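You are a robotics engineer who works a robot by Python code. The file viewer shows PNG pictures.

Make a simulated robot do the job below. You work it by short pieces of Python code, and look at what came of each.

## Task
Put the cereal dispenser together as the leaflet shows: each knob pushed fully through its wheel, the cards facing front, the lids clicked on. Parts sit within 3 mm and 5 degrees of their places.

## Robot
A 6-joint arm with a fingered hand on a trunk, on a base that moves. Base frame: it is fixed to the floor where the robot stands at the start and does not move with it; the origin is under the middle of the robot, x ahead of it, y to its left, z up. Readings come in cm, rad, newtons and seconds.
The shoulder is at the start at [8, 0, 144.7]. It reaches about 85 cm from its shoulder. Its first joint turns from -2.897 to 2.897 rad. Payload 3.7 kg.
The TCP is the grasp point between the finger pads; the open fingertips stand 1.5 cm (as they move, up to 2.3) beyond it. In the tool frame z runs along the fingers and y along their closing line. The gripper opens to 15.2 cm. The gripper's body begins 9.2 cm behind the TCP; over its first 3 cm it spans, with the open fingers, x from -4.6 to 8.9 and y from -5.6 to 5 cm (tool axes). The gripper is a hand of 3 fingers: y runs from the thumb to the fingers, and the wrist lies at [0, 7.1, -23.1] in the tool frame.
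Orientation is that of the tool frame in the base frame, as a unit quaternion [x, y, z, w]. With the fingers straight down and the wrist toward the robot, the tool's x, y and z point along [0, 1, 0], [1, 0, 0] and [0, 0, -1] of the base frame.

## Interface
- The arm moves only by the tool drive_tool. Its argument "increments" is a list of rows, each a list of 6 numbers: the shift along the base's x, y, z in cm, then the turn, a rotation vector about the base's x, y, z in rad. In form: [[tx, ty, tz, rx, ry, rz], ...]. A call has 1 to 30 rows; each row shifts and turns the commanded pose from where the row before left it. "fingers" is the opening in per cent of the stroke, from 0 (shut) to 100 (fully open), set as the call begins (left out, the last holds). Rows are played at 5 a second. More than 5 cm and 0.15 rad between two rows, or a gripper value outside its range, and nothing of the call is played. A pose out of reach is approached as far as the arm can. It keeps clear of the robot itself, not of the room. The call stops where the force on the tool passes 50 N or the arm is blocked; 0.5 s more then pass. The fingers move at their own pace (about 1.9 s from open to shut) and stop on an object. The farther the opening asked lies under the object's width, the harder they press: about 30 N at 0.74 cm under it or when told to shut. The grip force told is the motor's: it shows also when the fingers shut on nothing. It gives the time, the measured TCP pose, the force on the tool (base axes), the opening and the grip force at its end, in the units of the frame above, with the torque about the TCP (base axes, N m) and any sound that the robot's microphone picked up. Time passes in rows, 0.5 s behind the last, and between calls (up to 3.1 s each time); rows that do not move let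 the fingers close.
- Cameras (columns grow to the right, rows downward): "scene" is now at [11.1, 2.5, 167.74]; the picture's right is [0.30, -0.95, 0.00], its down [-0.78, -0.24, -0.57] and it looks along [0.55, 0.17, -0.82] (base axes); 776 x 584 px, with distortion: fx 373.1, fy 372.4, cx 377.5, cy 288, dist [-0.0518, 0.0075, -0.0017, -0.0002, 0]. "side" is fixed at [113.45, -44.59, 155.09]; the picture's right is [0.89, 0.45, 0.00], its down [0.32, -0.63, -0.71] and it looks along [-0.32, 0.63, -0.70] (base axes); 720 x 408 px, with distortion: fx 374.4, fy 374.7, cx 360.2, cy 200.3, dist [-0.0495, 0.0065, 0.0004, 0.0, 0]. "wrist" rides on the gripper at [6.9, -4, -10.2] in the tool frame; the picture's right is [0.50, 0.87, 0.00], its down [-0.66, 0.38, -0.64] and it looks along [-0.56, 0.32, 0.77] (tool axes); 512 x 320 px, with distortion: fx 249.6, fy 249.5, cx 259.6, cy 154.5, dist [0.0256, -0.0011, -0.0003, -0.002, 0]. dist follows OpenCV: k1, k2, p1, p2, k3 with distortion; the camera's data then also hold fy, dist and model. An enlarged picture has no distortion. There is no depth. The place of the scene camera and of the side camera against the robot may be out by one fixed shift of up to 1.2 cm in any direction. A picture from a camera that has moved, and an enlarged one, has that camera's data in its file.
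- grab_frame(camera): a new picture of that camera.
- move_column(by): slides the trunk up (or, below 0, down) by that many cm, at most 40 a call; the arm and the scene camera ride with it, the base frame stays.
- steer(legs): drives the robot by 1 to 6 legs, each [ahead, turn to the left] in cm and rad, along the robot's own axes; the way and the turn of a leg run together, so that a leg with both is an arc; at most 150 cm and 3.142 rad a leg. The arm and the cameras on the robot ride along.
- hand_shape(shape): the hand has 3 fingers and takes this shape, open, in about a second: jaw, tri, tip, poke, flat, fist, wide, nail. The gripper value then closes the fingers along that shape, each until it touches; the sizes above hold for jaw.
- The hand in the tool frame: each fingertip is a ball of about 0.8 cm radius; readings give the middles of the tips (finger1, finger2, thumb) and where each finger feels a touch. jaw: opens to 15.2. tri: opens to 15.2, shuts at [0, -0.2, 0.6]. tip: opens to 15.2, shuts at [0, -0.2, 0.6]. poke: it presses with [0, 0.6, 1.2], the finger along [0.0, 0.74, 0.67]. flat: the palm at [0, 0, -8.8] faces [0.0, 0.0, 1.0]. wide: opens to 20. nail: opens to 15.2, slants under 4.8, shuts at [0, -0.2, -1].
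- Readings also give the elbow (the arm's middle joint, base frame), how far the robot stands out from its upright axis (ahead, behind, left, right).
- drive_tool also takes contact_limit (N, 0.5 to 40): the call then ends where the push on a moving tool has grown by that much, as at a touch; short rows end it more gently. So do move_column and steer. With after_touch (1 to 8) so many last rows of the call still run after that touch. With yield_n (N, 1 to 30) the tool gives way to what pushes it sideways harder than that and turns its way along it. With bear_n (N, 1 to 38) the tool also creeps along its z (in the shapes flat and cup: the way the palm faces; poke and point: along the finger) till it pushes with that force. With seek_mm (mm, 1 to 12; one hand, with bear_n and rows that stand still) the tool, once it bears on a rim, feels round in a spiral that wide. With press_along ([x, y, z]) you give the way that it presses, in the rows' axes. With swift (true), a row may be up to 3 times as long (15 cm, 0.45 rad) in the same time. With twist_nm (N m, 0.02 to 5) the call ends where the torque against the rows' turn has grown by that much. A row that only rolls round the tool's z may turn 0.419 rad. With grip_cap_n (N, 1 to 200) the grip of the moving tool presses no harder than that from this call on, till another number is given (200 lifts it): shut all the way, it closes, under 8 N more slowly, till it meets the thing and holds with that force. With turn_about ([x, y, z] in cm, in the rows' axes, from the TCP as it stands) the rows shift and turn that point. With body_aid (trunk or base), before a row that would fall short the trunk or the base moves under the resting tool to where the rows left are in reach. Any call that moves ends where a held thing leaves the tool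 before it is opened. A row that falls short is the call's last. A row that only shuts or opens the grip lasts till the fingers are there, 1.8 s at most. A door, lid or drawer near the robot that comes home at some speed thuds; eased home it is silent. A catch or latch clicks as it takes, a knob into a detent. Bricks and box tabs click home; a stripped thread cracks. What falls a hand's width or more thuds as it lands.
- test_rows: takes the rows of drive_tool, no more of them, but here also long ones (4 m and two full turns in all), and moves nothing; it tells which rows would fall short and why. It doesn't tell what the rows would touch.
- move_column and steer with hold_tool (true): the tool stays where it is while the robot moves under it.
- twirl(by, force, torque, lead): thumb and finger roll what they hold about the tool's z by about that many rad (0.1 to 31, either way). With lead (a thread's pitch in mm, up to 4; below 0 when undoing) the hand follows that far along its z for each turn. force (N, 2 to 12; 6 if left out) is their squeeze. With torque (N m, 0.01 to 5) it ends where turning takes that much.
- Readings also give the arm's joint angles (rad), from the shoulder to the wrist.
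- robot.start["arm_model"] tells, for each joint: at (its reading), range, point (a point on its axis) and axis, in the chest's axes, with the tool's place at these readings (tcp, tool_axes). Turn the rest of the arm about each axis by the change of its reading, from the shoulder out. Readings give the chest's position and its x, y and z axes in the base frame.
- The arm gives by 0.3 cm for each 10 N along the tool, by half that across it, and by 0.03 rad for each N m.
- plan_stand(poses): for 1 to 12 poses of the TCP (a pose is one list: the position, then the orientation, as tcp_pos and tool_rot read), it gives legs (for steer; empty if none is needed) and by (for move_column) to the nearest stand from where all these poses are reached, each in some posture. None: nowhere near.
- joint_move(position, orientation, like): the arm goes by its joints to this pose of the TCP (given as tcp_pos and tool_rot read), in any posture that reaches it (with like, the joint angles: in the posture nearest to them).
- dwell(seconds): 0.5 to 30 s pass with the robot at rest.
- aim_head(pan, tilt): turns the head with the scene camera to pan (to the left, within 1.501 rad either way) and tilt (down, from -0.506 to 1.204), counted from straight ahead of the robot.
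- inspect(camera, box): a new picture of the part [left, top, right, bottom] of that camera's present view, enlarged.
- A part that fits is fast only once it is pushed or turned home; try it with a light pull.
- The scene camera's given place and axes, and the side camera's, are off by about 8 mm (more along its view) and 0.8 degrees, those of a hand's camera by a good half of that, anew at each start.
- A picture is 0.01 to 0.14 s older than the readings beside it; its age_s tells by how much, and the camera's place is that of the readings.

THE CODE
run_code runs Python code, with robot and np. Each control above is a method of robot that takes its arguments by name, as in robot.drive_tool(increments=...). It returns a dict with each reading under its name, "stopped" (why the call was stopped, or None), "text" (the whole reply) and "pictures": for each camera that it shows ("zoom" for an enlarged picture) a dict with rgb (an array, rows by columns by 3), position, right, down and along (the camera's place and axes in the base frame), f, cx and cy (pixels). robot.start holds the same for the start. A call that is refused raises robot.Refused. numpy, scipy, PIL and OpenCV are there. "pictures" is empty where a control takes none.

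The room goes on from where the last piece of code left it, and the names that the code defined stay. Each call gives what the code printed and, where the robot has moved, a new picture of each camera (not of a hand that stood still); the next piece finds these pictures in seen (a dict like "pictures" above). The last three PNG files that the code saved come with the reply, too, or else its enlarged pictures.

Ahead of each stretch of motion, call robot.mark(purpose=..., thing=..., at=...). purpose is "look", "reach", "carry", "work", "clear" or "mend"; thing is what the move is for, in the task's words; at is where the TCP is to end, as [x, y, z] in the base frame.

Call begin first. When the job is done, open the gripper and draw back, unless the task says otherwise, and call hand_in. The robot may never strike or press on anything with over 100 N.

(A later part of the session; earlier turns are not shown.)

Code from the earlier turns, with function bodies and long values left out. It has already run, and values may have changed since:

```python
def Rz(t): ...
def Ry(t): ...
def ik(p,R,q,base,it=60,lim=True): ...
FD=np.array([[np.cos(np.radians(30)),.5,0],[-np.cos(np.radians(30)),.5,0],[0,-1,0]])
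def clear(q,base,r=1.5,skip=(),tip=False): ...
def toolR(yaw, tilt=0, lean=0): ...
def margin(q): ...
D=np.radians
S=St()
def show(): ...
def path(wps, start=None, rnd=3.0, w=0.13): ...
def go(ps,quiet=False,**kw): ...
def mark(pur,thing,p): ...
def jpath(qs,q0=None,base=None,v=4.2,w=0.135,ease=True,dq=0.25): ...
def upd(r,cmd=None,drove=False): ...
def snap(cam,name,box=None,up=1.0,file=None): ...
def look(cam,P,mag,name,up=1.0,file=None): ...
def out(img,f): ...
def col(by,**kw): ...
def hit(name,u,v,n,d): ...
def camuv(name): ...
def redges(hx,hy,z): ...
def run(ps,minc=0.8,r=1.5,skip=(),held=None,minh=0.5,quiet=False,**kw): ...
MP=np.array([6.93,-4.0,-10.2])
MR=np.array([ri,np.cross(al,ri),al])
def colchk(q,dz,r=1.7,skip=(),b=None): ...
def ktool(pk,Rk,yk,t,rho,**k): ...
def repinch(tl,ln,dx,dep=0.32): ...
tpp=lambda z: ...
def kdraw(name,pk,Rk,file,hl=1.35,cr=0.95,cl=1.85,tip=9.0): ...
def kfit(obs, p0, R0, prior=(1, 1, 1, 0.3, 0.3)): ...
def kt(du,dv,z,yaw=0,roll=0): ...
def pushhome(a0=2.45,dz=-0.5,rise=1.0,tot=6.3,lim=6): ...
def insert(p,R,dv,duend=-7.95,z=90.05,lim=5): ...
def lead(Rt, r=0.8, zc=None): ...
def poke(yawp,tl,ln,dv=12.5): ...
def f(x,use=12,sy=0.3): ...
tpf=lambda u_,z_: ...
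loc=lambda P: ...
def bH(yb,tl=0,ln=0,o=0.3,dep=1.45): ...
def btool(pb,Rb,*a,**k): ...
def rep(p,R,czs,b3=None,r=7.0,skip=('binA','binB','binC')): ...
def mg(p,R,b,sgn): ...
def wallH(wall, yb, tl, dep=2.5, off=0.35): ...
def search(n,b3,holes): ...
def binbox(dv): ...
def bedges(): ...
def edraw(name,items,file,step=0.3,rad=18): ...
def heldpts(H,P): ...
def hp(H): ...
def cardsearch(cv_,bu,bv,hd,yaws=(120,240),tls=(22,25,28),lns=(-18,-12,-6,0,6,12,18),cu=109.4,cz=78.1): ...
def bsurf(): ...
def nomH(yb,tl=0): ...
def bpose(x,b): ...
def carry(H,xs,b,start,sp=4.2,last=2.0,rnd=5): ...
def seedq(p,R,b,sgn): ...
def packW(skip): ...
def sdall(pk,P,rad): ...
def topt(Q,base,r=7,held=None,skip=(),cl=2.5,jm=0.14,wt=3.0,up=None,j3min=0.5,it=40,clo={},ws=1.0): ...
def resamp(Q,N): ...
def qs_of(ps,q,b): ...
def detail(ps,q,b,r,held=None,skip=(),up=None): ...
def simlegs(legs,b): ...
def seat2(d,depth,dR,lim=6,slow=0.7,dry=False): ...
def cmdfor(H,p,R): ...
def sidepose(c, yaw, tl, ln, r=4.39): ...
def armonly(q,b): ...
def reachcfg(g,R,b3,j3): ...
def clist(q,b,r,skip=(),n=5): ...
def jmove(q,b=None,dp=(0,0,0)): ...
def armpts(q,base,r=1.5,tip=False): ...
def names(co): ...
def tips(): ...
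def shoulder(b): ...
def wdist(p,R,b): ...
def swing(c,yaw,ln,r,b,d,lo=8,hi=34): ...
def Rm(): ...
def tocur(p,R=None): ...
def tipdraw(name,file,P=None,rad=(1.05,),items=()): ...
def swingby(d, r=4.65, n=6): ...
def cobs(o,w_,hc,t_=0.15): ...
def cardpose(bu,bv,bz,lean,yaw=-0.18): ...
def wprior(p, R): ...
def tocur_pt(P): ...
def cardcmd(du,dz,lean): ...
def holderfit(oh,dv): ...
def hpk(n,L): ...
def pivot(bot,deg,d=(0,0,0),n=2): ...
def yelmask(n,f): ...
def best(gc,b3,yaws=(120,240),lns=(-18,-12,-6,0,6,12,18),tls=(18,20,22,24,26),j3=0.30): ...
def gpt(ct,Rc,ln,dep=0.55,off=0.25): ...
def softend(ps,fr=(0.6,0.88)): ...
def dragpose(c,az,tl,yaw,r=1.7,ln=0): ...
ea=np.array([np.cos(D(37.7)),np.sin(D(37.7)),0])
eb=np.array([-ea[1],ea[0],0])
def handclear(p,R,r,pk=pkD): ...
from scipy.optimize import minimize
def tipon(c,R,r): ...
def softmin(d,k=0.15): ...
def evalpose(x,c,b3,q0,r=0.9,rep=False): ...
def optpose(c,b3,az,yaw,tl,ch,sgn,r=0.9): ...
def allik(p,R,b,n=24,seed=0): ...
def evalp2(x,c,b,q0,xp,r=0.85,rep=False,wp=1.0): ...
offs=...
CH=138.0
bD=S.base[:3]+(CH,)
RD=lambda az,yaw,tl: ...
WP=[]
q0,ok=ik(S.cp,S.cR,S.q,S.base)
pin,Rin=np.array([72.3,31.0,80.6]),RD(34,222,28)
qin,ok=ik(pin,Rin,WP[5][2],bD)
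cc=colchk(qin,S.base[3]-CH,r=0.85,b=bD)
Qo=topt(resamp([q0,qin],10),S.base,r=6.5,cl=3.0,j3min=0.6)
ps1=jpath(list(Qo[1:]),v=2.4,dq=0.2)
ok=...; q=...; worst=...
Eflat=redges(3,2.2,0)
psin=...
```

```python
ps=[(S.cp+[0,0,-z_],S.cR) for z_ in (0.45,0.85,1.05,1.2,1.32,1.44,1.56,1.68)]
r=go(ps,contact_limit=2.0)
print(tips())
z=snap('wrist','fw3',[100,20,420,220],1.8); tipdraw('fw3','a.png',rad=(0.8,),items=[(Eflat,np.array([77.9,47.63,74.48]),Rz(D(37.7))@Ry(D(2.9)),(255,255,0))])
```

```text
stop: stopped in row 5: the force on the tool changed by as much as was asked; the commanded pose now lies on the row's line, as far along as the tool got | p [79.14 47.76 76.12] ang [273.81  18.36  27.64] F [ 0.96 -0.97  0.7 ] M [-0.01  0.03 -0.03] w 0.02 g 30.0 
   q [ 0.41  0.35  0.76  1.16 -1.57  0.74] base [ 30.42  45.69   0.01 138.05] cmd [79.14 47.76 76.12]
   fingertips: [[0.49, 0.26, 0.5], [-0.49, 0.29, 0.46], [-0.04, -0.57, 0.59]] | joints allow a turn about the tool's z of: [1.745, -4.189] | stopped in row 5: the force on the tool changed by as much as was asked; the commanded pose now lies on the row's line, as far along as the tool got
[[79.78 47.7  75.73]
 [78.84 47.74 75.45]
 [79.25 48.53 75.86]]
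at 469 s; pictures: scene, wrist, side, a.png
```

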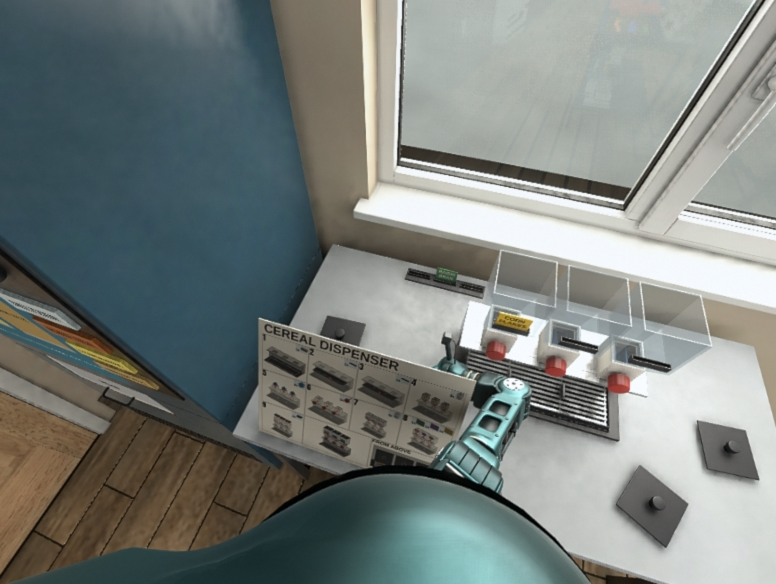

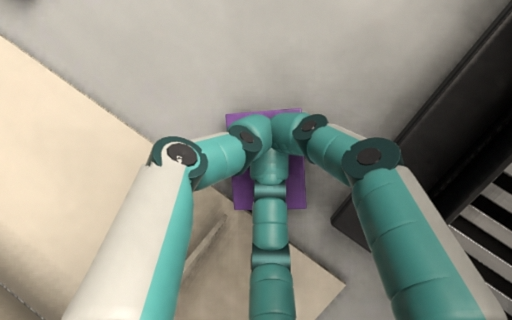

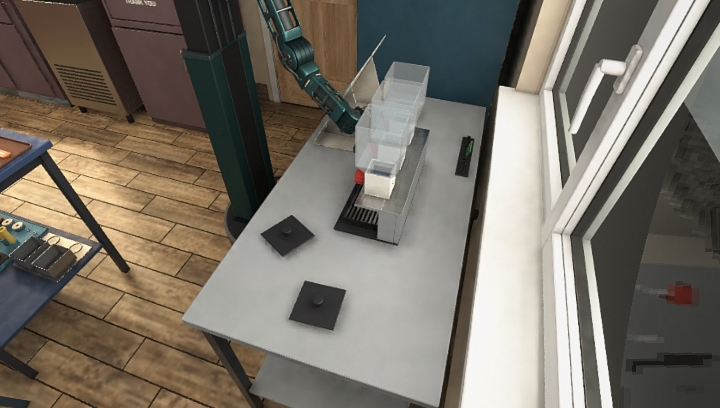

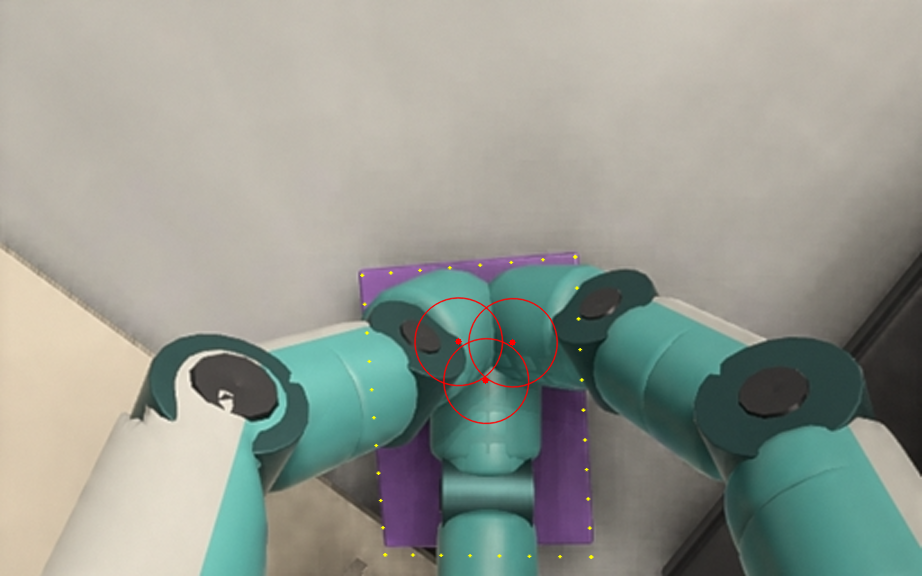

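```python
mark('mend','OAT RINGS card',[53.5,12,75.7])
dP=S.cp-WP[0][0]; zc=S.cp[2]
fl=lambda p: np.array([p[0]+dP[0],p[1]+dP[1],zc])
ps=[(S.cp.copy(),S.cR)]*2+path([(fl(WP[1][0]),WP[1][1],0.4),(fl(0.25*WP[1][0]+0.75*WP[2][0]),RD(55.5,221,30),0.45)],rnd=0.3)
print(len(ps)); r=go(ps,bear_n=2.5,press_along=[0,0,-1])
print(tips(),clist(S.q,S.base,0.6,skip=('table','foot')))
z=snap('wrist','fw4',[100,20,420,220],1.8); tipdraw('fw4','a.png',rad=(0.8,),items=[(Eflat,np.array([77.97,47.73,74.48])+np.r_[(S.p-[79.14,47.76,0])[:2],0],Rz(D(37.7))@Ry(D(2.9)),(255,255,0)),([([74.3,39.37,74.3],[74.3,55,74.3]),([73.3,47.75,74.3],[65,47.75,74.3])],np.zeros(3),np.eye(3),(0,255,0))])
```

```text
11
stop: None | p [76.53 45.52 76.08] ang [280.43  16.74  25.9 ] F [-0.17  1.45  3.2 ] M [-0.   -0.01  0.03] w 0.02 g 30.1 
   q [ 0.47  0.31  0.86  1.04 -1.69  0.69] base [ 30.42  45.69   0.01 138.06] cmd [76.57 45.54 76.12]
   fingertips: [[0.49, 0.26, 0.5], [-0.49, 0.29, 0.46], [-0.04, -0.57, 0.59]] | joints allow a turn about the tool's z of: [1.92, -4.014]
[[77.18 45.52 75.71]
 [76.25 45.43 75.41]
 [76.57 46.29 75.77]] [('plate', 1.0), ('gus1', 1.9), ('tray', 2.4), ('leafback', 3.0), ('leaf', 3.3)]
at 472 s; pictures: scene, wrist, side, a.png
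```

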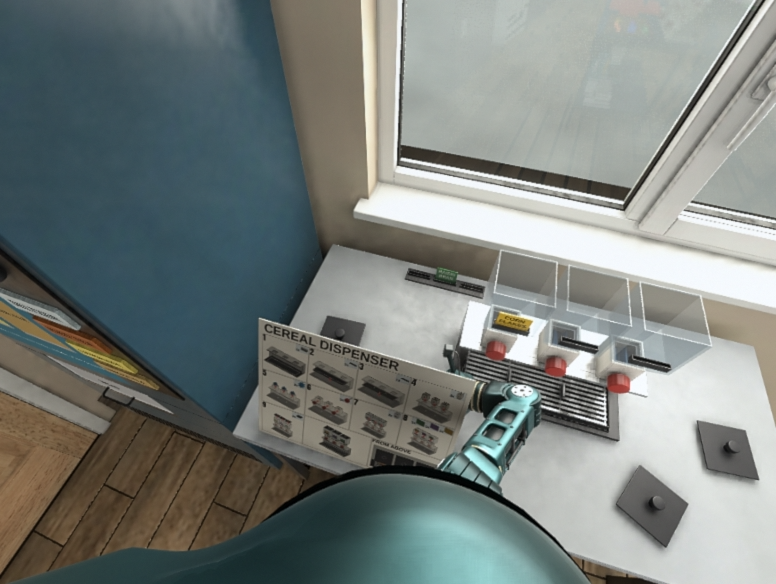

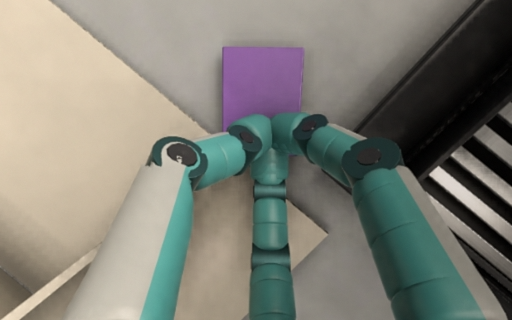

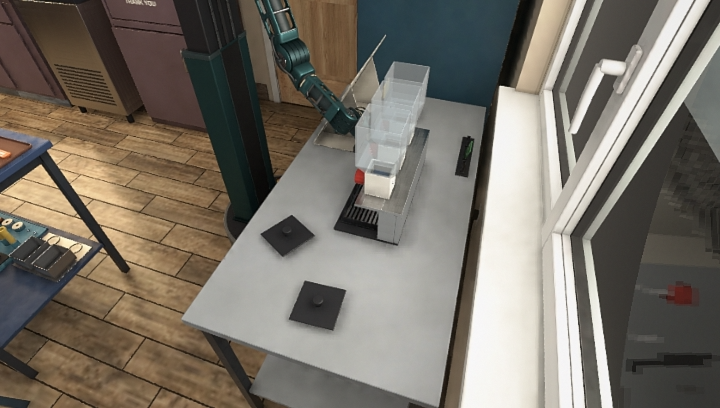

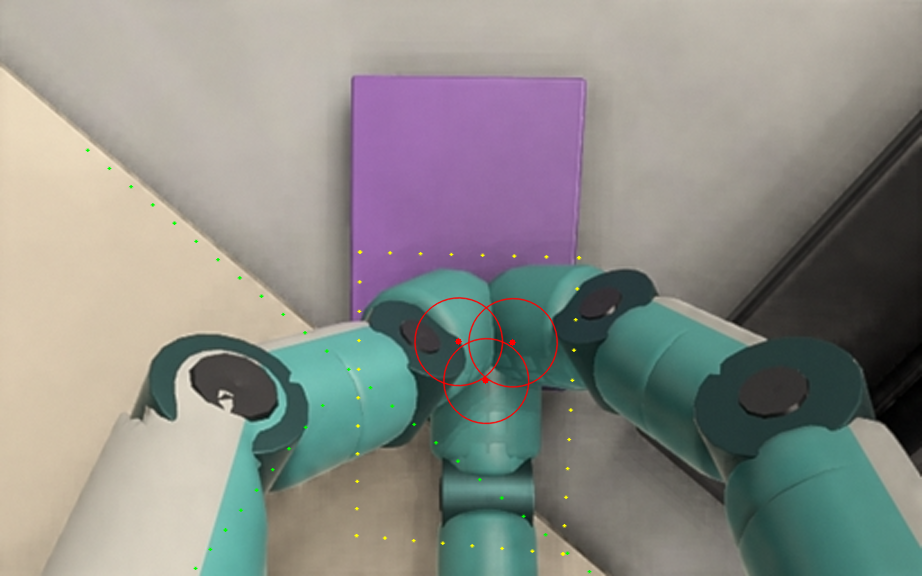

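```python
of=[('fw4',352,76,(3,2.2,0)),('fw4',584,79,(3,-2.2,0))]
print('card far corners',hit('fw4',352,76,[0,0,1],74.36),hit('fw4',584,79,[0,0,1],74.33),'foot edge',hit('fw4',2,66,[0,0,1],74.3),hit('fw4',310,327,[0,0,1],74.3),hit('fw4',600,568,[0,0,1],74.3))
# hubs seen from the wrist camera: intersect with the finger's side plane
def hub(name,px,fi,side,p=None,R=None):
    p=S.p if p is None else p; R=S.R if R is None else R
    d=FD[fi]; n=np.cross([0,0,1.],d); n*=np.sign(n@MP); nw=R@n
    P=R.T@(hit(name,px[0],px[1],nw,nw@p+side)-p); return np.round([P@d,P[2]],2)
print(np.round(FD,2))
for nm,px,fi in (('thumb dist',(420,333),2),('thumb mid',(232,385),2),('f1 dist',(600,302),0),('f1 mid',(774,390),0)): print('shut',nm,hub('fw4',px,fi,0.95 if 'dist' in nm else 1.15))
c_=camuv('pw5'); Rw=np.array([c_['right'],c_['down'],c_['along']]).T@MR; pw=c_['position']-Rw@MP
for nm,px,fi in (('thumb dist',(161,296),2),('f1 dist',(874,252),0)): print('r4.07',nm,hub('pw5',px,fi,0.95,pw,Rw))
for nm,px,sd_ in (('dist',(338,317),0.95),('mid',(290,234),1.15)):
    P=Rw.T@(hit('ps5',px[0],px[1],[0,1,0],pw[1]-sd_)-pw); print('r3.16',nm,np.round([P@FD[1],P[2]],2))
for nm,px,sd_ in (('dist',(333,311),0.95),('mid',(313,215),1.15)):
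    c_=camuv('dw2'); Rw=np.array([c_['right'],c_['down'],c_['along']]).T@MR; pw=c_['position']-Rw@MP; n=Rw@np.cross([0,0,1.],FD[1]); n*=np.sign(n[1])
    P=Rw.T@(hit('ns1',px[0],px[1],n,n@pw-sd_)-pw); print('r8.3',nm,np.round([P@FD[1],P[2]],2))
```

```text
card far corners [78.96 51.23 74.36] [81.61 47.64 74.33] foot edge [74.51 57.5  74.3 ] [74.47 48.96 74.3 ] [74.51 41.06 74.3 ]
[[ 0.87  0.5   0.  ]
 [-0.87  0.5   0.  ]
 [ 0.   -1.    0.  ]]
shut thumb dist [ 1.81 -1.21]
shut thumb mid [ 4.12 -4.04]
shut f1 dist [ 2.44 -0.84]
shut f1 mid [ 4.04 -4.07]
r4.07 thumb dist [ 4.35 -1.34]
r4.07 f1 dist [ 5.93 -1.79]
r3.16 dist [ 4.98 -0.94]
r3.16 mid [ 6.06 -4.36]
r8.3 dist [ 8.3  -1.66]
r8.3 mid [ 7.11 -5.06]
at 472 s; pictures: none, as the robot has not moved
```

```python
cf=np.array([77.83,47.55,74.4])
pkN=packW(('table','foot'))
print('vertical')
for yaw,sg in ((338,1),(98,1),(218,1),(38,-1),(278,-1),(158,-1)):
    R=toolR(D(yaw-0.3),0,0); p=cf+sg*0.45*ea; p[2]=75.75
    bb=[]
    for ch in np.arange(126,147.1,1.5):
        b=S.base[:3]+(ch,)
        if wdist(p,R,b)>60.65: continue
        for sgn in (1,-1):
            q,ok=seedq(p,R,b,sgn)
            if ok and q[4]<0 and q[2]>0.3: bb.append((clist(q,b,3.4,skip=('table','foot'),n=3),ch,np.round(q,2))); break
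    bb.sort(key=lambda x:-x[0][0][1]); print(yaw,np.round(handclear(p,R,3.4)[0],1),handclear(p,R,3.4)[1],bb[:1])
print('hook')
for ty in (180,300,60):
  bb=[]
  for az in (28,38,48):
    for tl in (10,20,30,38):
      for r_ in (0.9,1.8):
        p,R=dragpose(np.r_[(cf+3.9*ea)[:2],74.2],az,tl,ty,r_)
        for ch in (130,135,140):
            b=S.base[:3]+(ch,)
            if wdist(p,R,b)>60.2: continue
            for sgn in (1,-1):
                q,ok=seedq(p,R,b,sgn)
                if ok and q[4]<0:
                    w=(99,'')
                    for o in offs[:4:1]:
                        q2,ok=ik(p+o,R,q,b); w=min(w,clist(q2,b,r_,skip=('table','foot'),n=1)[0][::-1])
                    bb.append((w,az,tl,r_,ch,np.round(q,2))); break
  bb.sort(key=lambda x:-x[0][0]); print(ty,bb[:3])
```

```text
vertical
338 0.2 plate [([('leaf', -0.5), ('BL', -0.3), ('plate', 0.2)], np.float64(136.5), array([ 0.02,  0.63,  0.6 ,  0.25, -1.88,  0.37]))]
98 0.2 plate [([('leaf', -1.3), ('plate', 0.2), ('gus1', 0.9)], np.float64(144.0), array([-0.22,  0.51,  0.48, -0.76, -1.2 , -1.11]))]
218 -0.0 shelf [([('leaf', -3.1), ('shelf', -0.0), ('plate', 0.2)], np.float64(141.0), array([ 0.07,  0.18,  1.17,  0.59, -0.88,  2.14]))]
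38 -1.9 leafback [([('leaf', -1.9), ('leafback', -1.9), ('gus1', 0.7)], np.float64(136.5), array([-0.12,  0.55,  0.75, -0.35, -1.91, -0.54]))]
278 1.9 gus1 [([('leaf', -0.2), ('HL', 0.0), ('BL', 0.3)], np.float64(144.0), array([ 0.14,  0.57,  0.36,  0.71, -1.24,  0.95]))]
158 1.9 gus1 [([('leaf', -3.4), ('gus1', 1.4), ('plate', 1.9)], np.float64(147.0), array([-0.12,  0.25,  0.81, -0.68, -0.53, -2.12]))]
hook
180 [((-1.5, 'shelf'), 48, 38, 1.8, 130, array([ 0.34,  0.06,  1.4 ,  1.39, -1.16,  1.55])), ((-1.5, 'shelf'), 48, 38, 1.8, 135, array([ 0.34,  0.12,  1.13,  1.49, -1.13,  1.31])), ((-1.5, 'shelf'), 48, 38, 1.8, 140, array([ 0.34,  0.25,  0.71,  1.62, -1.13,  0.99]))]
300 [((-2.9, 'leaf'), 48, 30, 0.9, 140, array([ 0.15,  0.51,  0.61,  0.41, -1.58, -0.19])), ((-2.9, 'leaf'), 48, 38, 0.9, 140, array([ 0.22,  0.47,  0.63,  0.49, -1.54, -0.33])), ((-3.0, 'leaf'), 38, 20, 0.9, 140, array([ 0.08,  0.54,  0.61,  0.39, -1.6 ,  0.12]))]
60 [((-3.5, 'leaf'), 28, 10, 0.9, 140, array([-0.23,  0.4 ,  0.88, -0.64, -1.37, -1.08])), ((-3.6, 'leaf'), 28, 30, 1.8, 130, array([-0.17,  0.1 ,  1.66, -0.52, -1.46, -1.22])), ((-3.6, 'leaf'), 38, 10, 0.9, 130, array([-0.22,  0.29,  1.44, -0.62, -1.63, -1.5 ]))]
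at 472 s; pictures: none, as the robot has not moved
```

```python
def vert(c,yaw,r=3.4):
    R=toolR(D(yaw),0,0); p=np.r_[c[:2],75.75]; bb=[]
    for j3 in (0.55,0.8):
        for q,b in reachcfg(p,R,S.base[:3],j3):
            if b[3]<=147.6: bb.append((clist(q,b,r,skip=('table','foot'),n=2),round(b[3],1),np.round(q,2)))
    bb.sort(key=lambda x:-x[0][0][1]); return bb[:1]
for c in ([80.5,49.6],[82.5,51.2],[84.5,52.7],[86.5,54.3],[85,50.5],[81,53]):
    for yaw in (278,300): print(c,yaw,vert(np.array(c),yaw))
print('push end')
for d_ in (5,7,9):
    c=np.r_[(cf+(d_-3.9)*ea)[:2],74.2]
    for ch in (134,138):
        b=S.base[:3]+(ch,); x=np.array([D(50),D(218),D(33)])
        s=minimize(evalp2,x,args=(c,b,S.q,x.copy(),0.6,False,0.2),method='Nelder-Mead',options=dict(maxfev=150,initial_simplex=np.vstack([x,x+np.eye(3)*0.08]),xatol=0.004,fatol=0.01))
        q,ok,p,R,cl=evalp2(s.x,c,b,S.q,x,0.6,rep=True); print(d_,ch,np.round(np.degrees(s.x)),np.round(q,2),ok,cl)
```

```text
[80.5, 49.6] 278 [([('BL', -1.5), ('leaf', -0.3)], np.float64(140.4), array([ 0.08,  0.57,  0.55,  0.7 , -1.35,  1.12]))]
[80.5, 49.6] 300 [([('BL', -1.8), ('leaf', -0.1)], np.float64(137.7), array([ 0.06,  0.63,  0.55,  0.57, -1.6 ,  0.89]))]
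[82.5, 51.2] 278 [([('BL', -1.0), ('leaf', -0.0)], np.float64(138.3), array([ 0.04,  0.61,  0.55,  0.7 , -1.37,  1.18]))]
[82.5, 51.2] 300 [([('BL', -0.2), ('leaf', -0.1)], np.float64(135.3), array([ 0.02,  0.68,  0.55,  0.59, -1.62,  0.94]))]
[84.5, 52.7] 278 [([('leaf', -0.0), ('BL', 0.5)], np.float64(136.0), array([ 0.01,  0.66,  0.55,  0.7 , -1.39,  1.23]))]
[84.5, 52.7] 300 [([('leaf', -0.6), ('BL', 1.3)], np.float64(132.5), array([-0.01,  0.74,  0.55,  0.6 , -1.65,  1.  ]))]
[86.5, 54.3] 278 [([('leaf', -0.4), ('BL', 2.1)], np.float64(133.3), array([-0.03,  0.72,  0.55,  0.7 , -1.41,  1.29]))]
[86.5, 54.3] 300 [([('leaf', -0.7), ('BL', 2.9)], np.float64(129.2), array([-0.04,  0.8 ,  0.55,  0.61, -1.69,  1.06]))]
[85, 50.5] 278 [([('BL', -1.7), ('leaf', -0.1)], np.float64(135.3), array([ 0.05,  0.68,  0.55,  0.69, -1.43,  1.21]))]
[85, 50.5] 300 [([('BL', -0.9), ('leaf', -0.7)], np.float64(131.7), array([ 0.03,  0.75,  0.55,  0.58, -1.69,  0.97]))]
[81, 53] 278 [([('leaf', -0.3), ('BL', 1.0)], np.float64(140.0), array([ 0.  ,  0.57,  0.55,  0.72, -1.31,  1.18]))]
[81, 53] 300 [([('leaf', -0.1), ('BL', 1.6)], np.float64(137.1), array([-0.02,  0.64,  0.55,  0.6 , -1.57,  0.95]))]
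push end
5 134 [ 56. 209.  34.] [ 0.42  0.26  1.04  1.21 -1.63  0.97] True [('leaf', 1.5), ('shelf', 1.9), ('gus1', 1.9)]
5 138 [ 57. 212.  34.] [ 0.41  0.39  0.65  1.18 -1.57  0.69] True [('leaf', 1.9), ('gus1', 2.1), ('shelf', 2.3)]
7 134 [ 65. 196.  34.] [ 0.38  0.37  0.86  1.25 -1.59  1.03] True [('leaf', 0.7), ('shelf', 1.3), ('Kl', 1.7)]
7 138 [ 56. 205.  34.] [ 0.37  0.39  0.65  1.27 -1.46  0.79] True [('leaf', 0.7), ('gus1', 2.0), ('shelf', 2.1)]
9 134 [ 66. 206.  34.] [ 0.33  0.48  0.67  1.2  -1.62  0.85] True [('leaf', -0.4), ('shelf', -0.4), ('Kl', -0.0)]
9 138 [ 53. 204.  34.] [ 0.32  0.39  0.65  1.33 -1.37  0.83] True [('leaf', -0.7), ('shelf', 1.1), ('Kl', 2.9)]
at 472 s; pictures: none, as the robot has not moved
```

```python
def vert(c,yaw,r=3.4,z=75.75,b3=None,j3s=(0.3,)):
    R=toolR(D(yaw),0,0); p=np.r_[c[:2],z]; bb=[]
    for j3 in j3s:
        for q,b in reachcfg(p,R,S.base[:3] if b3 is None else b3,j3):
            if b[3]<=147.8: bb.append((clist(q,b,r,skip=('table','foot'),n=2),round(b[3],1),np.round(q,2)))
    bb.sort(key=lambda x:-x[0][0][1]); return bb[:1]
for c in ([77.5,47.3],[78.5,50],[80.5,49.6],[79,53],[81,53],[83,54],[85,54]):
    for yaw in (278,305,338,60,98): print(c,yaw,vert(np.array(c),yaw))
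for yaw in (240,270,300): print('L3',yaw,vert(np.array([83.42,72.29]),yaw,z=76.9,j3s=(0.3,0.6)))
```

```text
[77.5, 47.3] 278 [([('HL', 0.0), ('leaf', 0.0)], np.float64(144.1), array([ 0.14,  0.6 ,  0.3 ,  0.72, -1.22,  0.93]))]
[77.5, 47.3] 305 [([('BL', -2.0), ('HL', -1.1)], np.float64(141.3), array([ 0.1 ,  0.66,  0.3 ,  0.51, -1.48,  0.68]))]
[77.5, 47.3] 338 [([('BL', -0.8), ('gus1', 0.0)], np.float64(138.8), array([ 0.03,  0.72,  0.3 ,  0.23, -1.69,  0.31]))]
[77.5, 47.3] 60 [([('gus1', -1.6), ('leafback', -1.6)], np.float64(141.3), array([-0.17,  0.66,  0.3 , -0.52, -1.48, -0.68]))]
[77.5, 47.3] 98 [([('leaf', -1.0), ('gus1', 0.0)], np.float64(145.3), array([-0.21,  0.57,  0.3 , -0.8 , -1.1 , -1.03]))]
[78.5, 50] 278 [([('leaf', 0.4), ('BL', 0.6)], np.float64(143.4), array([ 0.07,  0.61,  0.3 ,  0.74, -1.2 ,  0.98]))]
[78.5, 50] 305 [([('BL', -1.0), ('HL', 1.2)], np.float64(140.4), array([ 0.04,  0.68,  0.3 ,  0.54, -1.47,  0.73]))]
[78.5, 50] 338 [([('plate', 1.8), ('BL', 1.9)], np.float64(137.6), array([-0.03,  0.75,  0.3 ,  0.27, -1.7 ,  0.36]))]
[78.5, 50] 60 [([('leafback', -1.5), ('gus1', 0.1)], np.float64(139.7), array([-0.23,  0.7 ,  0.3 , -0.49, -1.53, -0.66]))]
[78.5, 50] 98 [([('leaf', -0.5), ('gus1', 1.5)], np.float64(143.8), array([-0.27,  0.6 ,  0.3 , -0.77, -1.16, -1.02]))]
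[80.5, 49.6] 278 [([('BL', -1.4), ('HL', 0.0)], np.float64(141.4), array([ 0.08,  0.66,  0.3 ,  0.73, -1.24,  1.01]))]
[80.5, 49.6] 305 [([('BL', -1.5), ('HL', 0.9)], np.float64(138.2), array([ 0.05,  0.73,  0.3 ,  0.54, -1.52,  0.75]))]
[80.5, 49.6] 338 [([('plate', 1.4), ('BL', 1.5)], np.float64(135.1), array([-0.02,  0.8 ,  0.3 ,  0.26, -1.75,  0.37]))]
[80.5, 49.6] 60 [([('leafback', 0.5), ('gus1', 0.7)], np.float64(137.6), array([-0.21,  0.75,  0.3 , -0.5 , -1.56, -0.7 ]))]
[80.5, 49.6] 98 [([('leaf', 0.3), ('plate', 1.4)], np.float64(142.1), array([-0.25,  0.64,  0.3 , -0.76, -1.18, -1.06]))]
[79, 53] 278 [([('leaf', 0.7), ('gus1', 1.9)], np.float64(143.0), array([-0.  ,  0.62,  0.3 ,  0.77, -1.17,  1.04]))]
[79, 53] 305 [([('leaf', 1.7), ('BL', 1.9)], np.float64(139.9), array([-0.03,  0.7 ,  0.3 ,  0.57, -1.45,  0.79]))]
[79, 53] 338 [([('leaf', 2.2), ('leafback', 3.1)], np.float64(136.7), array([-0.09,  0.77,  0.3 ,  0.3 , -1.7 ,  0.42]))]
[79, 53] 60 [([('leafback', -1.0), ('leaf', 1.2)], np.float64(138.3), array([-0.29,  0.73,  0.3 , -0.45, -1.58, -0.63]))]
[79, 53] 98 [([('leaf', -0.4), ('gus1', 0.5)], np.float64(142.5), array([-0.34,  0.63,  0.3 , -0.74, -1.22, -1.  ]))]
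[81, 53] 278 [([('BL', 1.1), ('leaf', 1.4)], np.float64(141.0), array([ 0.  ,  0.67,  0.3 ,  0.75, -1.2 ,  1.07]))]
[81, 53] 305 [([('BL', 1.9), ('leaf', 2.1)], np.float64(137.6), array([-0.03,  0.75,  0.3 ,  0.57, -1.49,  0.81]))]
[81, 53] 338 [([('leaf', 2.2), ('plate', 4.6)], np.float64(134.1), array([-0.09,  0.82,  0.3 ,  0.31, -1.75,  0.43]))]
[81, 53] 60 [([('leafback', 1.0), ('leaf', 1.6)], np.float64(135.9), array([-0.28,  0.78,  0.3 , -0.46, -1.62, -0.66]))]
[81, 53] 98 [([('leaf', 0.5), ('gus1', 2.4)], np.float64(140.6), array([-0.32,  0.68,  0.3 , -0.73, -1.24, -1.04]))]
[83, 54] 278 [([('BL', 1.8), ('leaf', 1.9)], np.float64(138.9), array([-0.02,  0.72,  0.3 ,  0.75, -1.23,  1.12]))]
[83, 54] 305 [([('leaf', 2.3), ('BL', 2.9)], np.float64(135.0), array([-0.04,  0.8 ,  0.3 ,  0.58, -1.53,  0.86]))]
[83, 54] 338 [([('leaf', 1.9), ('plate', 5.6)], np.float64(131.0), array([-0.1 ,  0.88,  0.3 ,  0.32, -1.81,  0.47]))]
[83, 54] 60 [([('leaf', 1.6), ('leafback', 3.0)], np.float64(132.9), array([-0.28,  0.84,  0.3 , -0.46, -1.68, -0.68]))]
[83, 54] 98 [([('leaf', 1.0), ('gus1', 4.4)], np.float64(138.2), array([-0.33,  0.73,  0.3 , -0.72, -1.29, -1.08]))]
[85, 54] 278 [([('BL', 1.8), ('leaf', 2.3)], np.float64(136.5), array([-0.02,  0.77,  0.3 ,  0.73, -1.26,  1.16]))]
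[85, 54] 305 [([('leaf', 2.1), ('BL', 2.9)], np.float64(132.1), array([-0.04,  0.86,  0.3 ,  0.58, -1.58,  0.89]))]
[85, 54] 338 [([('leaf', 2.0), ('plate', 5.6)], np.float64(127.6), array([-0.1 ,  0.95,  0.3 ,  0.32, -1.87,  0.48]))]
[85, 54] 60 [([('leaf', 1.3), ('leafback', 5.0)], np.float64(129.8), array([-0.27,  0.9 ,  0.3 , -0.47, -1.73, -0.72]))]
[85, 54] 98 [([('leaf', 1.4), ('plate', 5.6)], np.float64(135.8), array([-0.32,  0.78,  0.31, -0.71, -1.32, -1.12]))]
L3 240 [([('leaf', 1.1), ('gus2', 5.0)], np.float64(139.3), array([-0.45,  0.73,  0.3 ,  0.74, -0.56,  2.  ]))]
L3 270 [([('leaf', 2.0), ('gus2', 6.3)], np.float64(135.7), array([-0.4 ,  0.81,  0.3 ,  0.8 , -0.97,  1.56]))]
L3 300 [([('leaf', 1.7), ('gus2', 7.8)], np.float64(130.1), array([-0.39,  0.92,  0.3 ,  0.71, -1.38,  1.25]))]
at 472 s; pictures: none, as the robot has not moved
```

```python
p0_=S.cp.copy(); R0_=S.cR.copy(); ep=np.array([np.cos(D(50)),np.sin(D(50)),0])
P3_=p0_-0.7*ea; P3_[2]=75.82
Re_=RD(55,216,32)
wps=[(p0_-0.5*ea+[0,0,0.2],R0_,0.5),(p0_-1.35*ea+[0,0,0.12],R0_,0.5),(p0_-1.1*ea+[0,0,-0.1],R0_,0.3),(P3_,R0_,0.3),(P3_+4.0*ep,Re_,0.5)]
ps=path(wps,rnd=0.15); detail(ps,S.q,S.base,0.6,skip=('table','foot'))
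mark('mend','OAT RINGS card',ps[-1][0])
r=run(ps,minc=0.6,r=0.6,skip=('table','foot'),contact_limit=7)
print(tips())
z=snap('wrist','fw5',[100,0,420,200],1.8); tipdraw('fw5','a.png',rad=(0.8,),items=[([([74.4,39.37,74.3],[74.4,55,74.3]),([73.3,47.75,74.3],[65,47.75,74.3])],np.zeros(3),np.eye(3),(0,255,0))])
```

```text
[76.4 45.4 76.2] yaw 281 tilt 30 m 0.31 j3 0.89  (1.03, 'plate') 
[76.  45.1 76.3] yaw 281 tilt 30 m 0.30 j3 0.91  (0.97, 'plate') 
[75.7 44.8 76.3] yaw 281 tilt 30 m 0.28 j3 0.92  (0.81, 'plate') 
[75.6 44.8 76.1] yaw 281 tilt 30 m 0.29 j3 0.91  (0.67, 'plate') 
[75.8 44.9 76. ] yaw 281 tilt 30 m 0.30 j3 0.89  (0.58, 'plate') 
[76.  45.1 75.8] yaw 281 tilt 30 m 0.31 j3 0.87  (0.56, 'plate') 
[76.3 45.4 75.8] yaw 280 tilt 30 m 0.32 j3 0.86  (0.72, 'plate') 
[76.6 45.8 75.8] yaw 279 tilt 30 m 0.34 j3 0.85  (0.96, 'plate') 
[76.9 46.2 75.8] yaw 279 tilt 31 m 0.35 j3 0.84  (1.21, 'plate') 
[77.2 46.5 75.8] yaw 278 tilt 31 m 0.37 j3 0.83  (1.49, 'plate') 
[77.5 46.9 75.8] yaw 278 tilt 31 m 0.38 j3 0.82  (1.78, 'plate') 
[77.8 47.3 75.8] yaw 277 tilt 31 m 0.40 j3 0.81  (2.01, 'gus1') 
[78.1 47.6 75.8] yaw 276 tilt 32 m 0.41 j3 0.80  (1.84, 'leaf') 
[78.4 48.  75.8] yaw 276 tilt 32 m 0.43 j3 0.78  (1.56, 'leaf') 
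[78.6 48.2 75.8] yaw 276 tilt 32 m 0.44 j3 0.78  (1.41, 'leaf') 
 rows 15 bad [] margin 0.28 jump 0.02 clear (0.56, 'plate', 5)  q [ 0.4   0.34  0.78  1.14 -1.57  0.73]
Traceback (most recent call last):
  File "code324", line 7, in <module>
    r=run(ps,minc=0.6,r=0.6,skip=('table','foot'),contact_limit=7)
  File "code83", line 22, in run
    if not(chk.ok and chk.c>=minc and chk.h>=minh and 'every row' in t): raise RuntimeError('not run: '+t)
                                                                         ^^^^^^^^^^^^^^^^^^^^^^^^^^^^^^^^^
RuntimeError: not run: every row is in reach
at 472 s; pictures: scene, wrist, side
```

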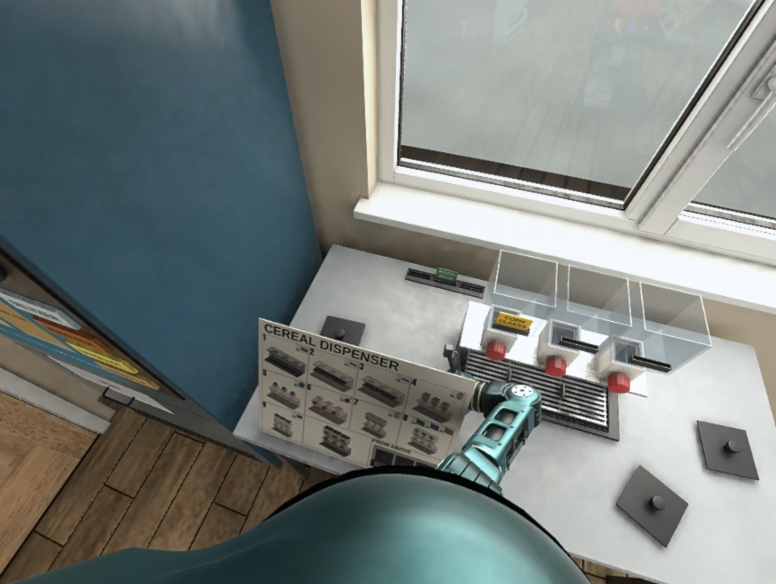

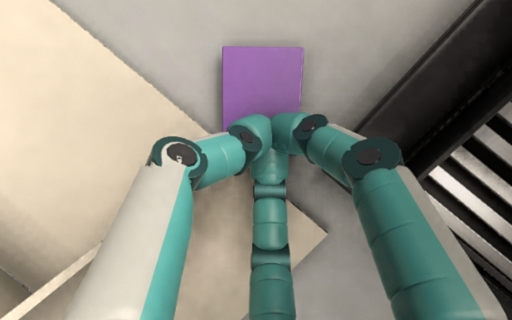

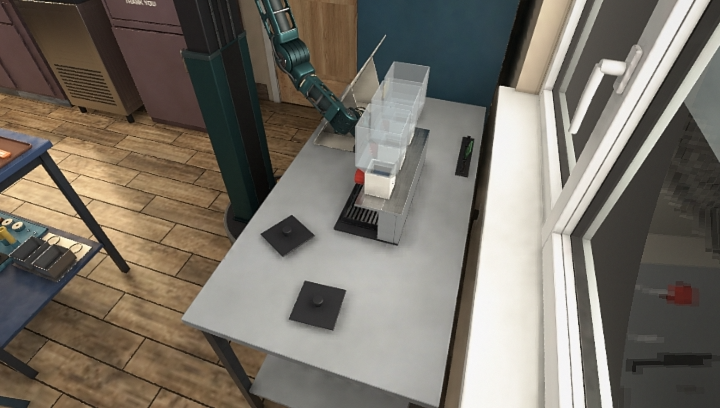

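```python
sh_=0.3*eb
wps=[(p0_-0.5*ea+0.5*sh_+[0,0,0.2],R0_,0.5),(p0_-1.35*ea+sh_+[0,0,0.14],R0_,0.5),(p0_-1.1*ea+sh_+[0,0,-0.06],R0_,0.3),(P3_+sh_+0.1*ea,R0_,0.3),(P3_+sh_+3.9*np.array([np.cos(D(46)),np.sin(D(46)),0]),Re_,0.5)]
ps=path(wps,rnd=0.15)
r=run(ps,minc=0.6,r=0.6,skip=('table','foot'),contact_limit=7)
print(tips())
z=snap('wrist','fw5',[100,0,420,200],1.8); tipdraw('fw5','a.png',rad=(0.8,),items=[([([74.4,39.37,74.3],[74.4,55,74.3]),([73.3,47.75,74.3],[65,47.75,74.3])],np.zeros(3),np.eye(3),(0,255,0))])
```

```text
rows 15 bad [] margin 0.28 jump 0.03 clear (0.73, 'plate', 5)  q [ 0.4   0.34  0.78  1.14 -1.57  0.73]
stop: stopped in row 9: the force on the tool changed by as much as was asked; the commanded pose now lies on the row's line, as far along as the tool got | p [75.93 45.52 75.93] ang [280.07  16.79  26.06] F [1.43 0.07 4.  ] M [-0.   -0.03 -0.01] w 0.02 g 21.1 
   q [ 0.48  0.29  0.88  1.04 -1.7   0.69] base [ 30.42  45.69   0.01 138.06] cmd [75.93 45.52 75.93]
   fingertips: [[0.64, 0.3, 0.56], [-0.65, 0.26, 0.58], [-0.04, -0.57, 0.59]] | joints allow a turn about the tool's z of: [1.92, -4.014] | stopped in row 9: the force on the tool changed by as much as was asked; the commanded pose now lies on the row's line, as far along as the tool got
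[[76.75 45.5  75.55]
 [75.53 45.51 75.12]
 [75.97 46.28 75.63]]
at 475 s; pictures: scene, wrist, side, a.png
```

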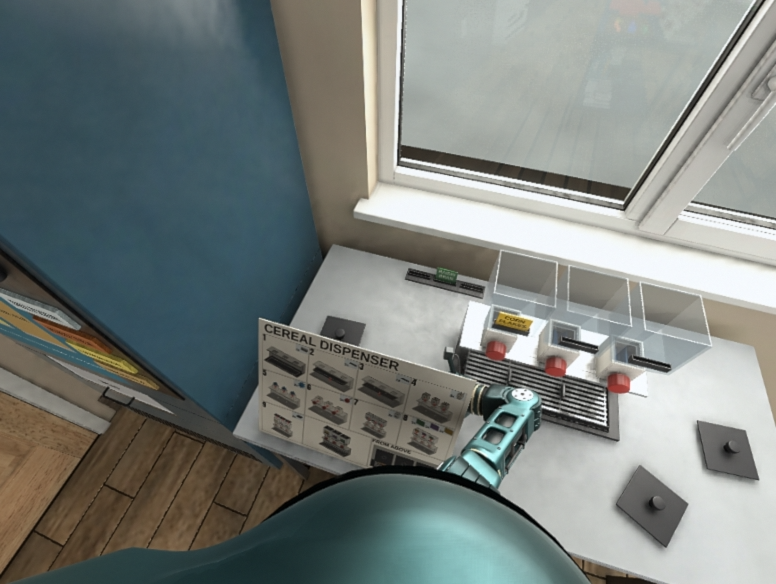

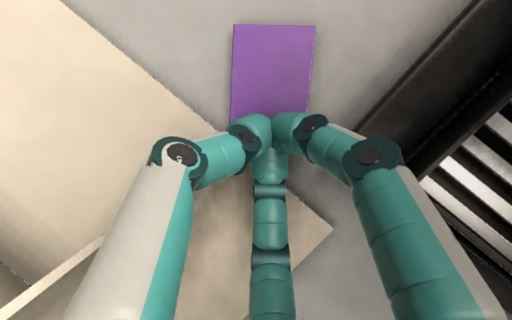

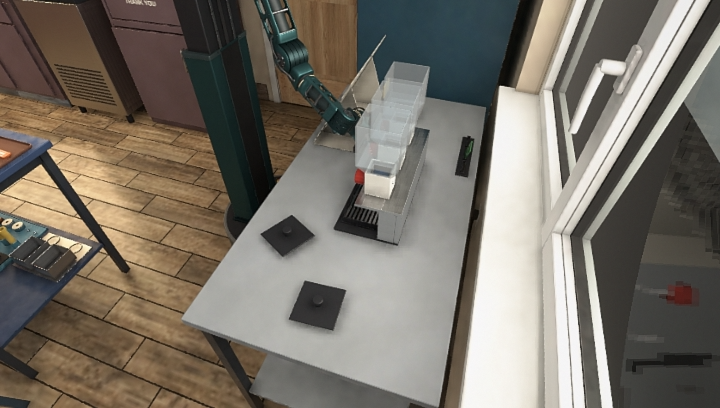

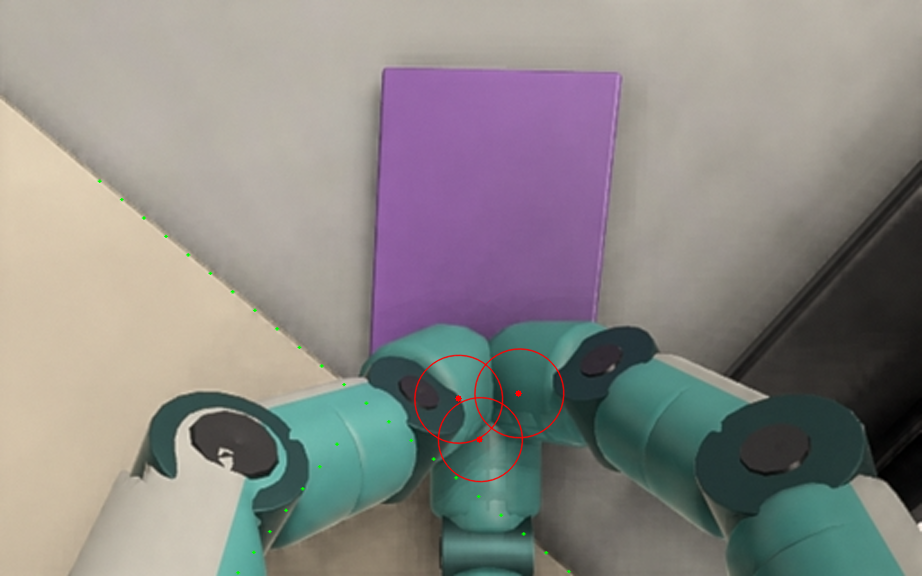

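```python
Dd,Cc=hit('fw5',384,68,[0,0,1],74.34),hit('fw5',621,72,[0,0,1],74.33); L2=hit('fw5',371,355,[0,0,1],74.4); R2=hit('fw5',597,320,[0,0,1],74.35)
print(Dd,Cc,np.linalg.norm(Dd-Cc),L2,R2,'width near',np.cross((L2-Dd)/np.linalg.norm(L2-Dd),R2-Dd)[2])
e_=Dd-Cc; azc=np.arctan2(e_[1],e_[0])-np.pi/2; ea=np.array([np.cos(azc),np.sin(azc),0]); eb=np.array([-ea[1],ea[0],0]); cf=(Dd+Cc)/2-3*ea; print(np.degrees(azc),cf,'A',cf-3*ea+2.2*eb)
print('foot',hit('fw5',2,97,[0,0,1],74.3),hit('fw5',338,378,[0,0,1],74.3))
for nm,(r_,z_) in (('tip',(0.55,0.55)),('dist joint',(2.1,-1.0)),('mid joint',(4.1,-4.05))):
    for k in range(3):
        P=S.p+S.R@(FD[k]*r_+[0,0,z_]); print(nm,k,np.round(P,2),'local',np.round([(P-cf)@ea,(P-cf)@eb],2))
r=robot.dwell(seconds=0.5); upd(r,(S.cp,S.cR)); show()
z=look('side',np.array([76,45,75]),6,'fs5',up=1.5); a_=z['rgb'].astype(float); out(np.clip((a_-130)*2.6,0,255).astype(np.uint8),'a.png')
```

```text
[79.68 51.36 74.34] [82.2  47.77 74.33] 4.384395423897096 [75.27 48.28 74.4 ] [78.61 45.24 74.35] width near 4.4048570800242235
35.00911114913179 [78.48 47.85 74.34] A [74.76 47.93 74.34]
foot [74.45 57.68 74.3 ] [74.42 48.56 74.3 ]
tip 0 [76.59 45.52 75.51] local [-2.89 -0.82]
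tip 1 [75.69 45.49 75.19] local [-3.64 -0.33]
tip 2 [76.   46.25 75.67] local [-2.95  0.12]
dist joint 0 [77.53 44.21 76.99] local [-2.87 -2.44]
dist joint 1 [74.1  44.09 75.78] local [-5.74 -0.56]
dist joint 2 [75.29 47.   77.61] local [-3.1   1.14]
mid joint 0 [78.45 42.07 79.8 ] local [-3.34 -4.71]
mid joint 1 [71.76 41.84 77.44] local [-8.95 -1.06]
mid joint 2 [74.08 47.53 81.  ] local [-3.79  2.27]
stop: None | p [75.95 45.44 75.94] ang [279.54  16.91  25.95] F [0.16 0.99 4.6 ] M [ 0.02 -0.04  0.  ] w 0.02 g 24.3 
   q [ 0.48  0.29  0.89  1.05 -1.7   0.7 ] base [ 30.42  45.69   0.01 138.06] cmd [75.93 45.52 75.93]
   mean force: [0.39, 0.79, 4.27] | fingertips: [[0.64, 0.3, 0.56], [-0.65, 0.26, 0.58], [-0.04, -0.57, 0.59]]
at 475 s; pictures: scene, wrist, side, a.png
```

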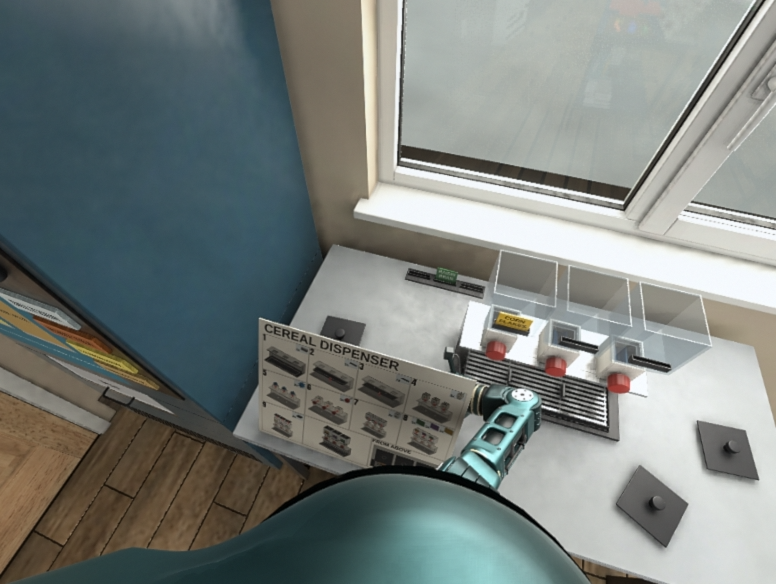

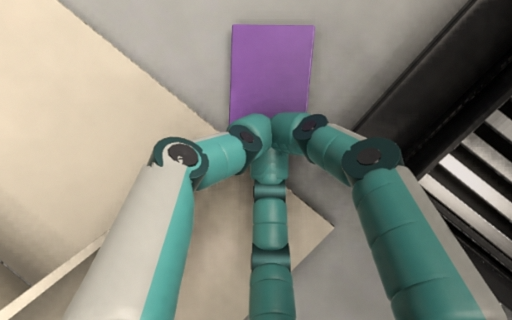

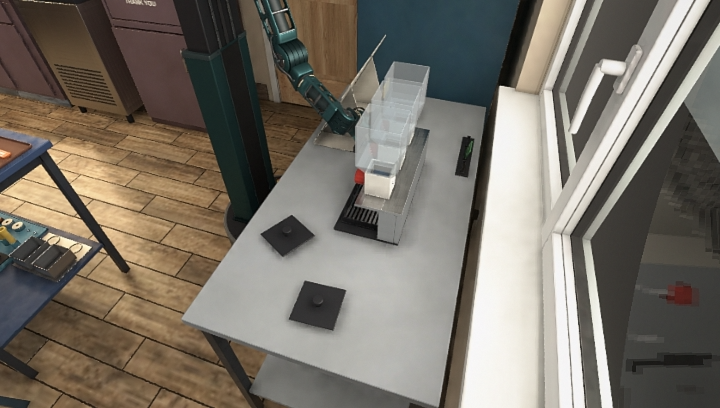

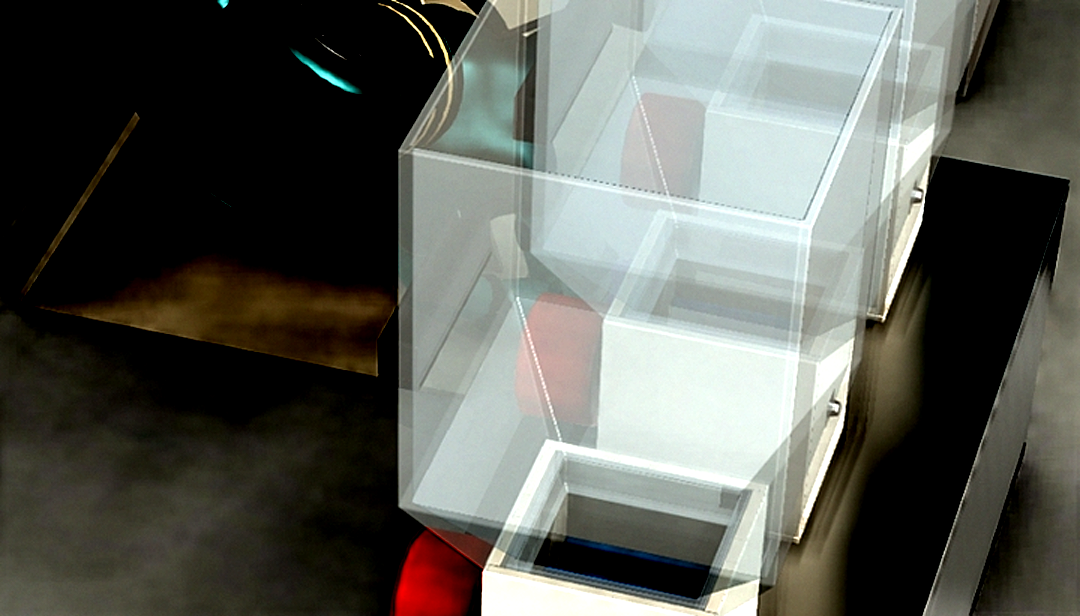

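```python
p0_=S.cp.copy(); R0_=S.cR.copy(); ep=np.array([np.cos(D(44)),np.sin(D(44)),0])
wps=[(p0_+0.6*ep+[0,0,0.03],R0_,0.3),(p0_+1.2*ep+[0,0,-0.12],R0_,0.3),(p0_+2.0*ep+[0,0,-0.15],R0_,0.4),(p0_+3.9*ep+[0,0,-0.12],RD(55,217,31),0.5)]
ps=path(wps,rnd=0.15)
r=run(ps,minc=0.6,r=0.6,skip=('table','foot'),contact_limit=7)
print(tips())
z=snap('wrist','fw6',[100,0,420,200],1.8); tipdraw('fw6','a.png',rad=(0.8,),items=[([([74.4,39.37,74.3],[74.4,55,74.3]),([73.3,47.75,74.3],[65,47.75,74.3])],np.zeros(3),np.eye(3),(0,255,0))])
```

```text
rows 11 bad [] margin 0.31 jump 0.02 clear (0.94, 'plate', 0)  q [ 0.39  0.34  0.79  1.12 -1.57  0.74]
stop: None | p [78.8  48.12 75.99] ang [275.46  17.25  26.18] F [-2.18 -0.96  7.6 ] M [-0.05 -0.01 -0.03] w 0.02 g 12.9 
   q [ 0.39  0.34  0.79  1.13 -1.57  0.75] base [ 30.42  45.69   0.01 138.07] cmd [78.74 48.23 75.81]
   fingertips: [[0.64, 0.3, 0.56], [-0.65, 0.26, 0.58], [0.05, -0.56, 0.7]] | joints allow a turn about the tool's z of: [1.745, -4.189]
[[79.6  48.06 75.59]
 [78.37 48.16 75.19]
 [79.   48.92 75.64]]
at 478 s; pictures: scene, wrist, side, a.png
```

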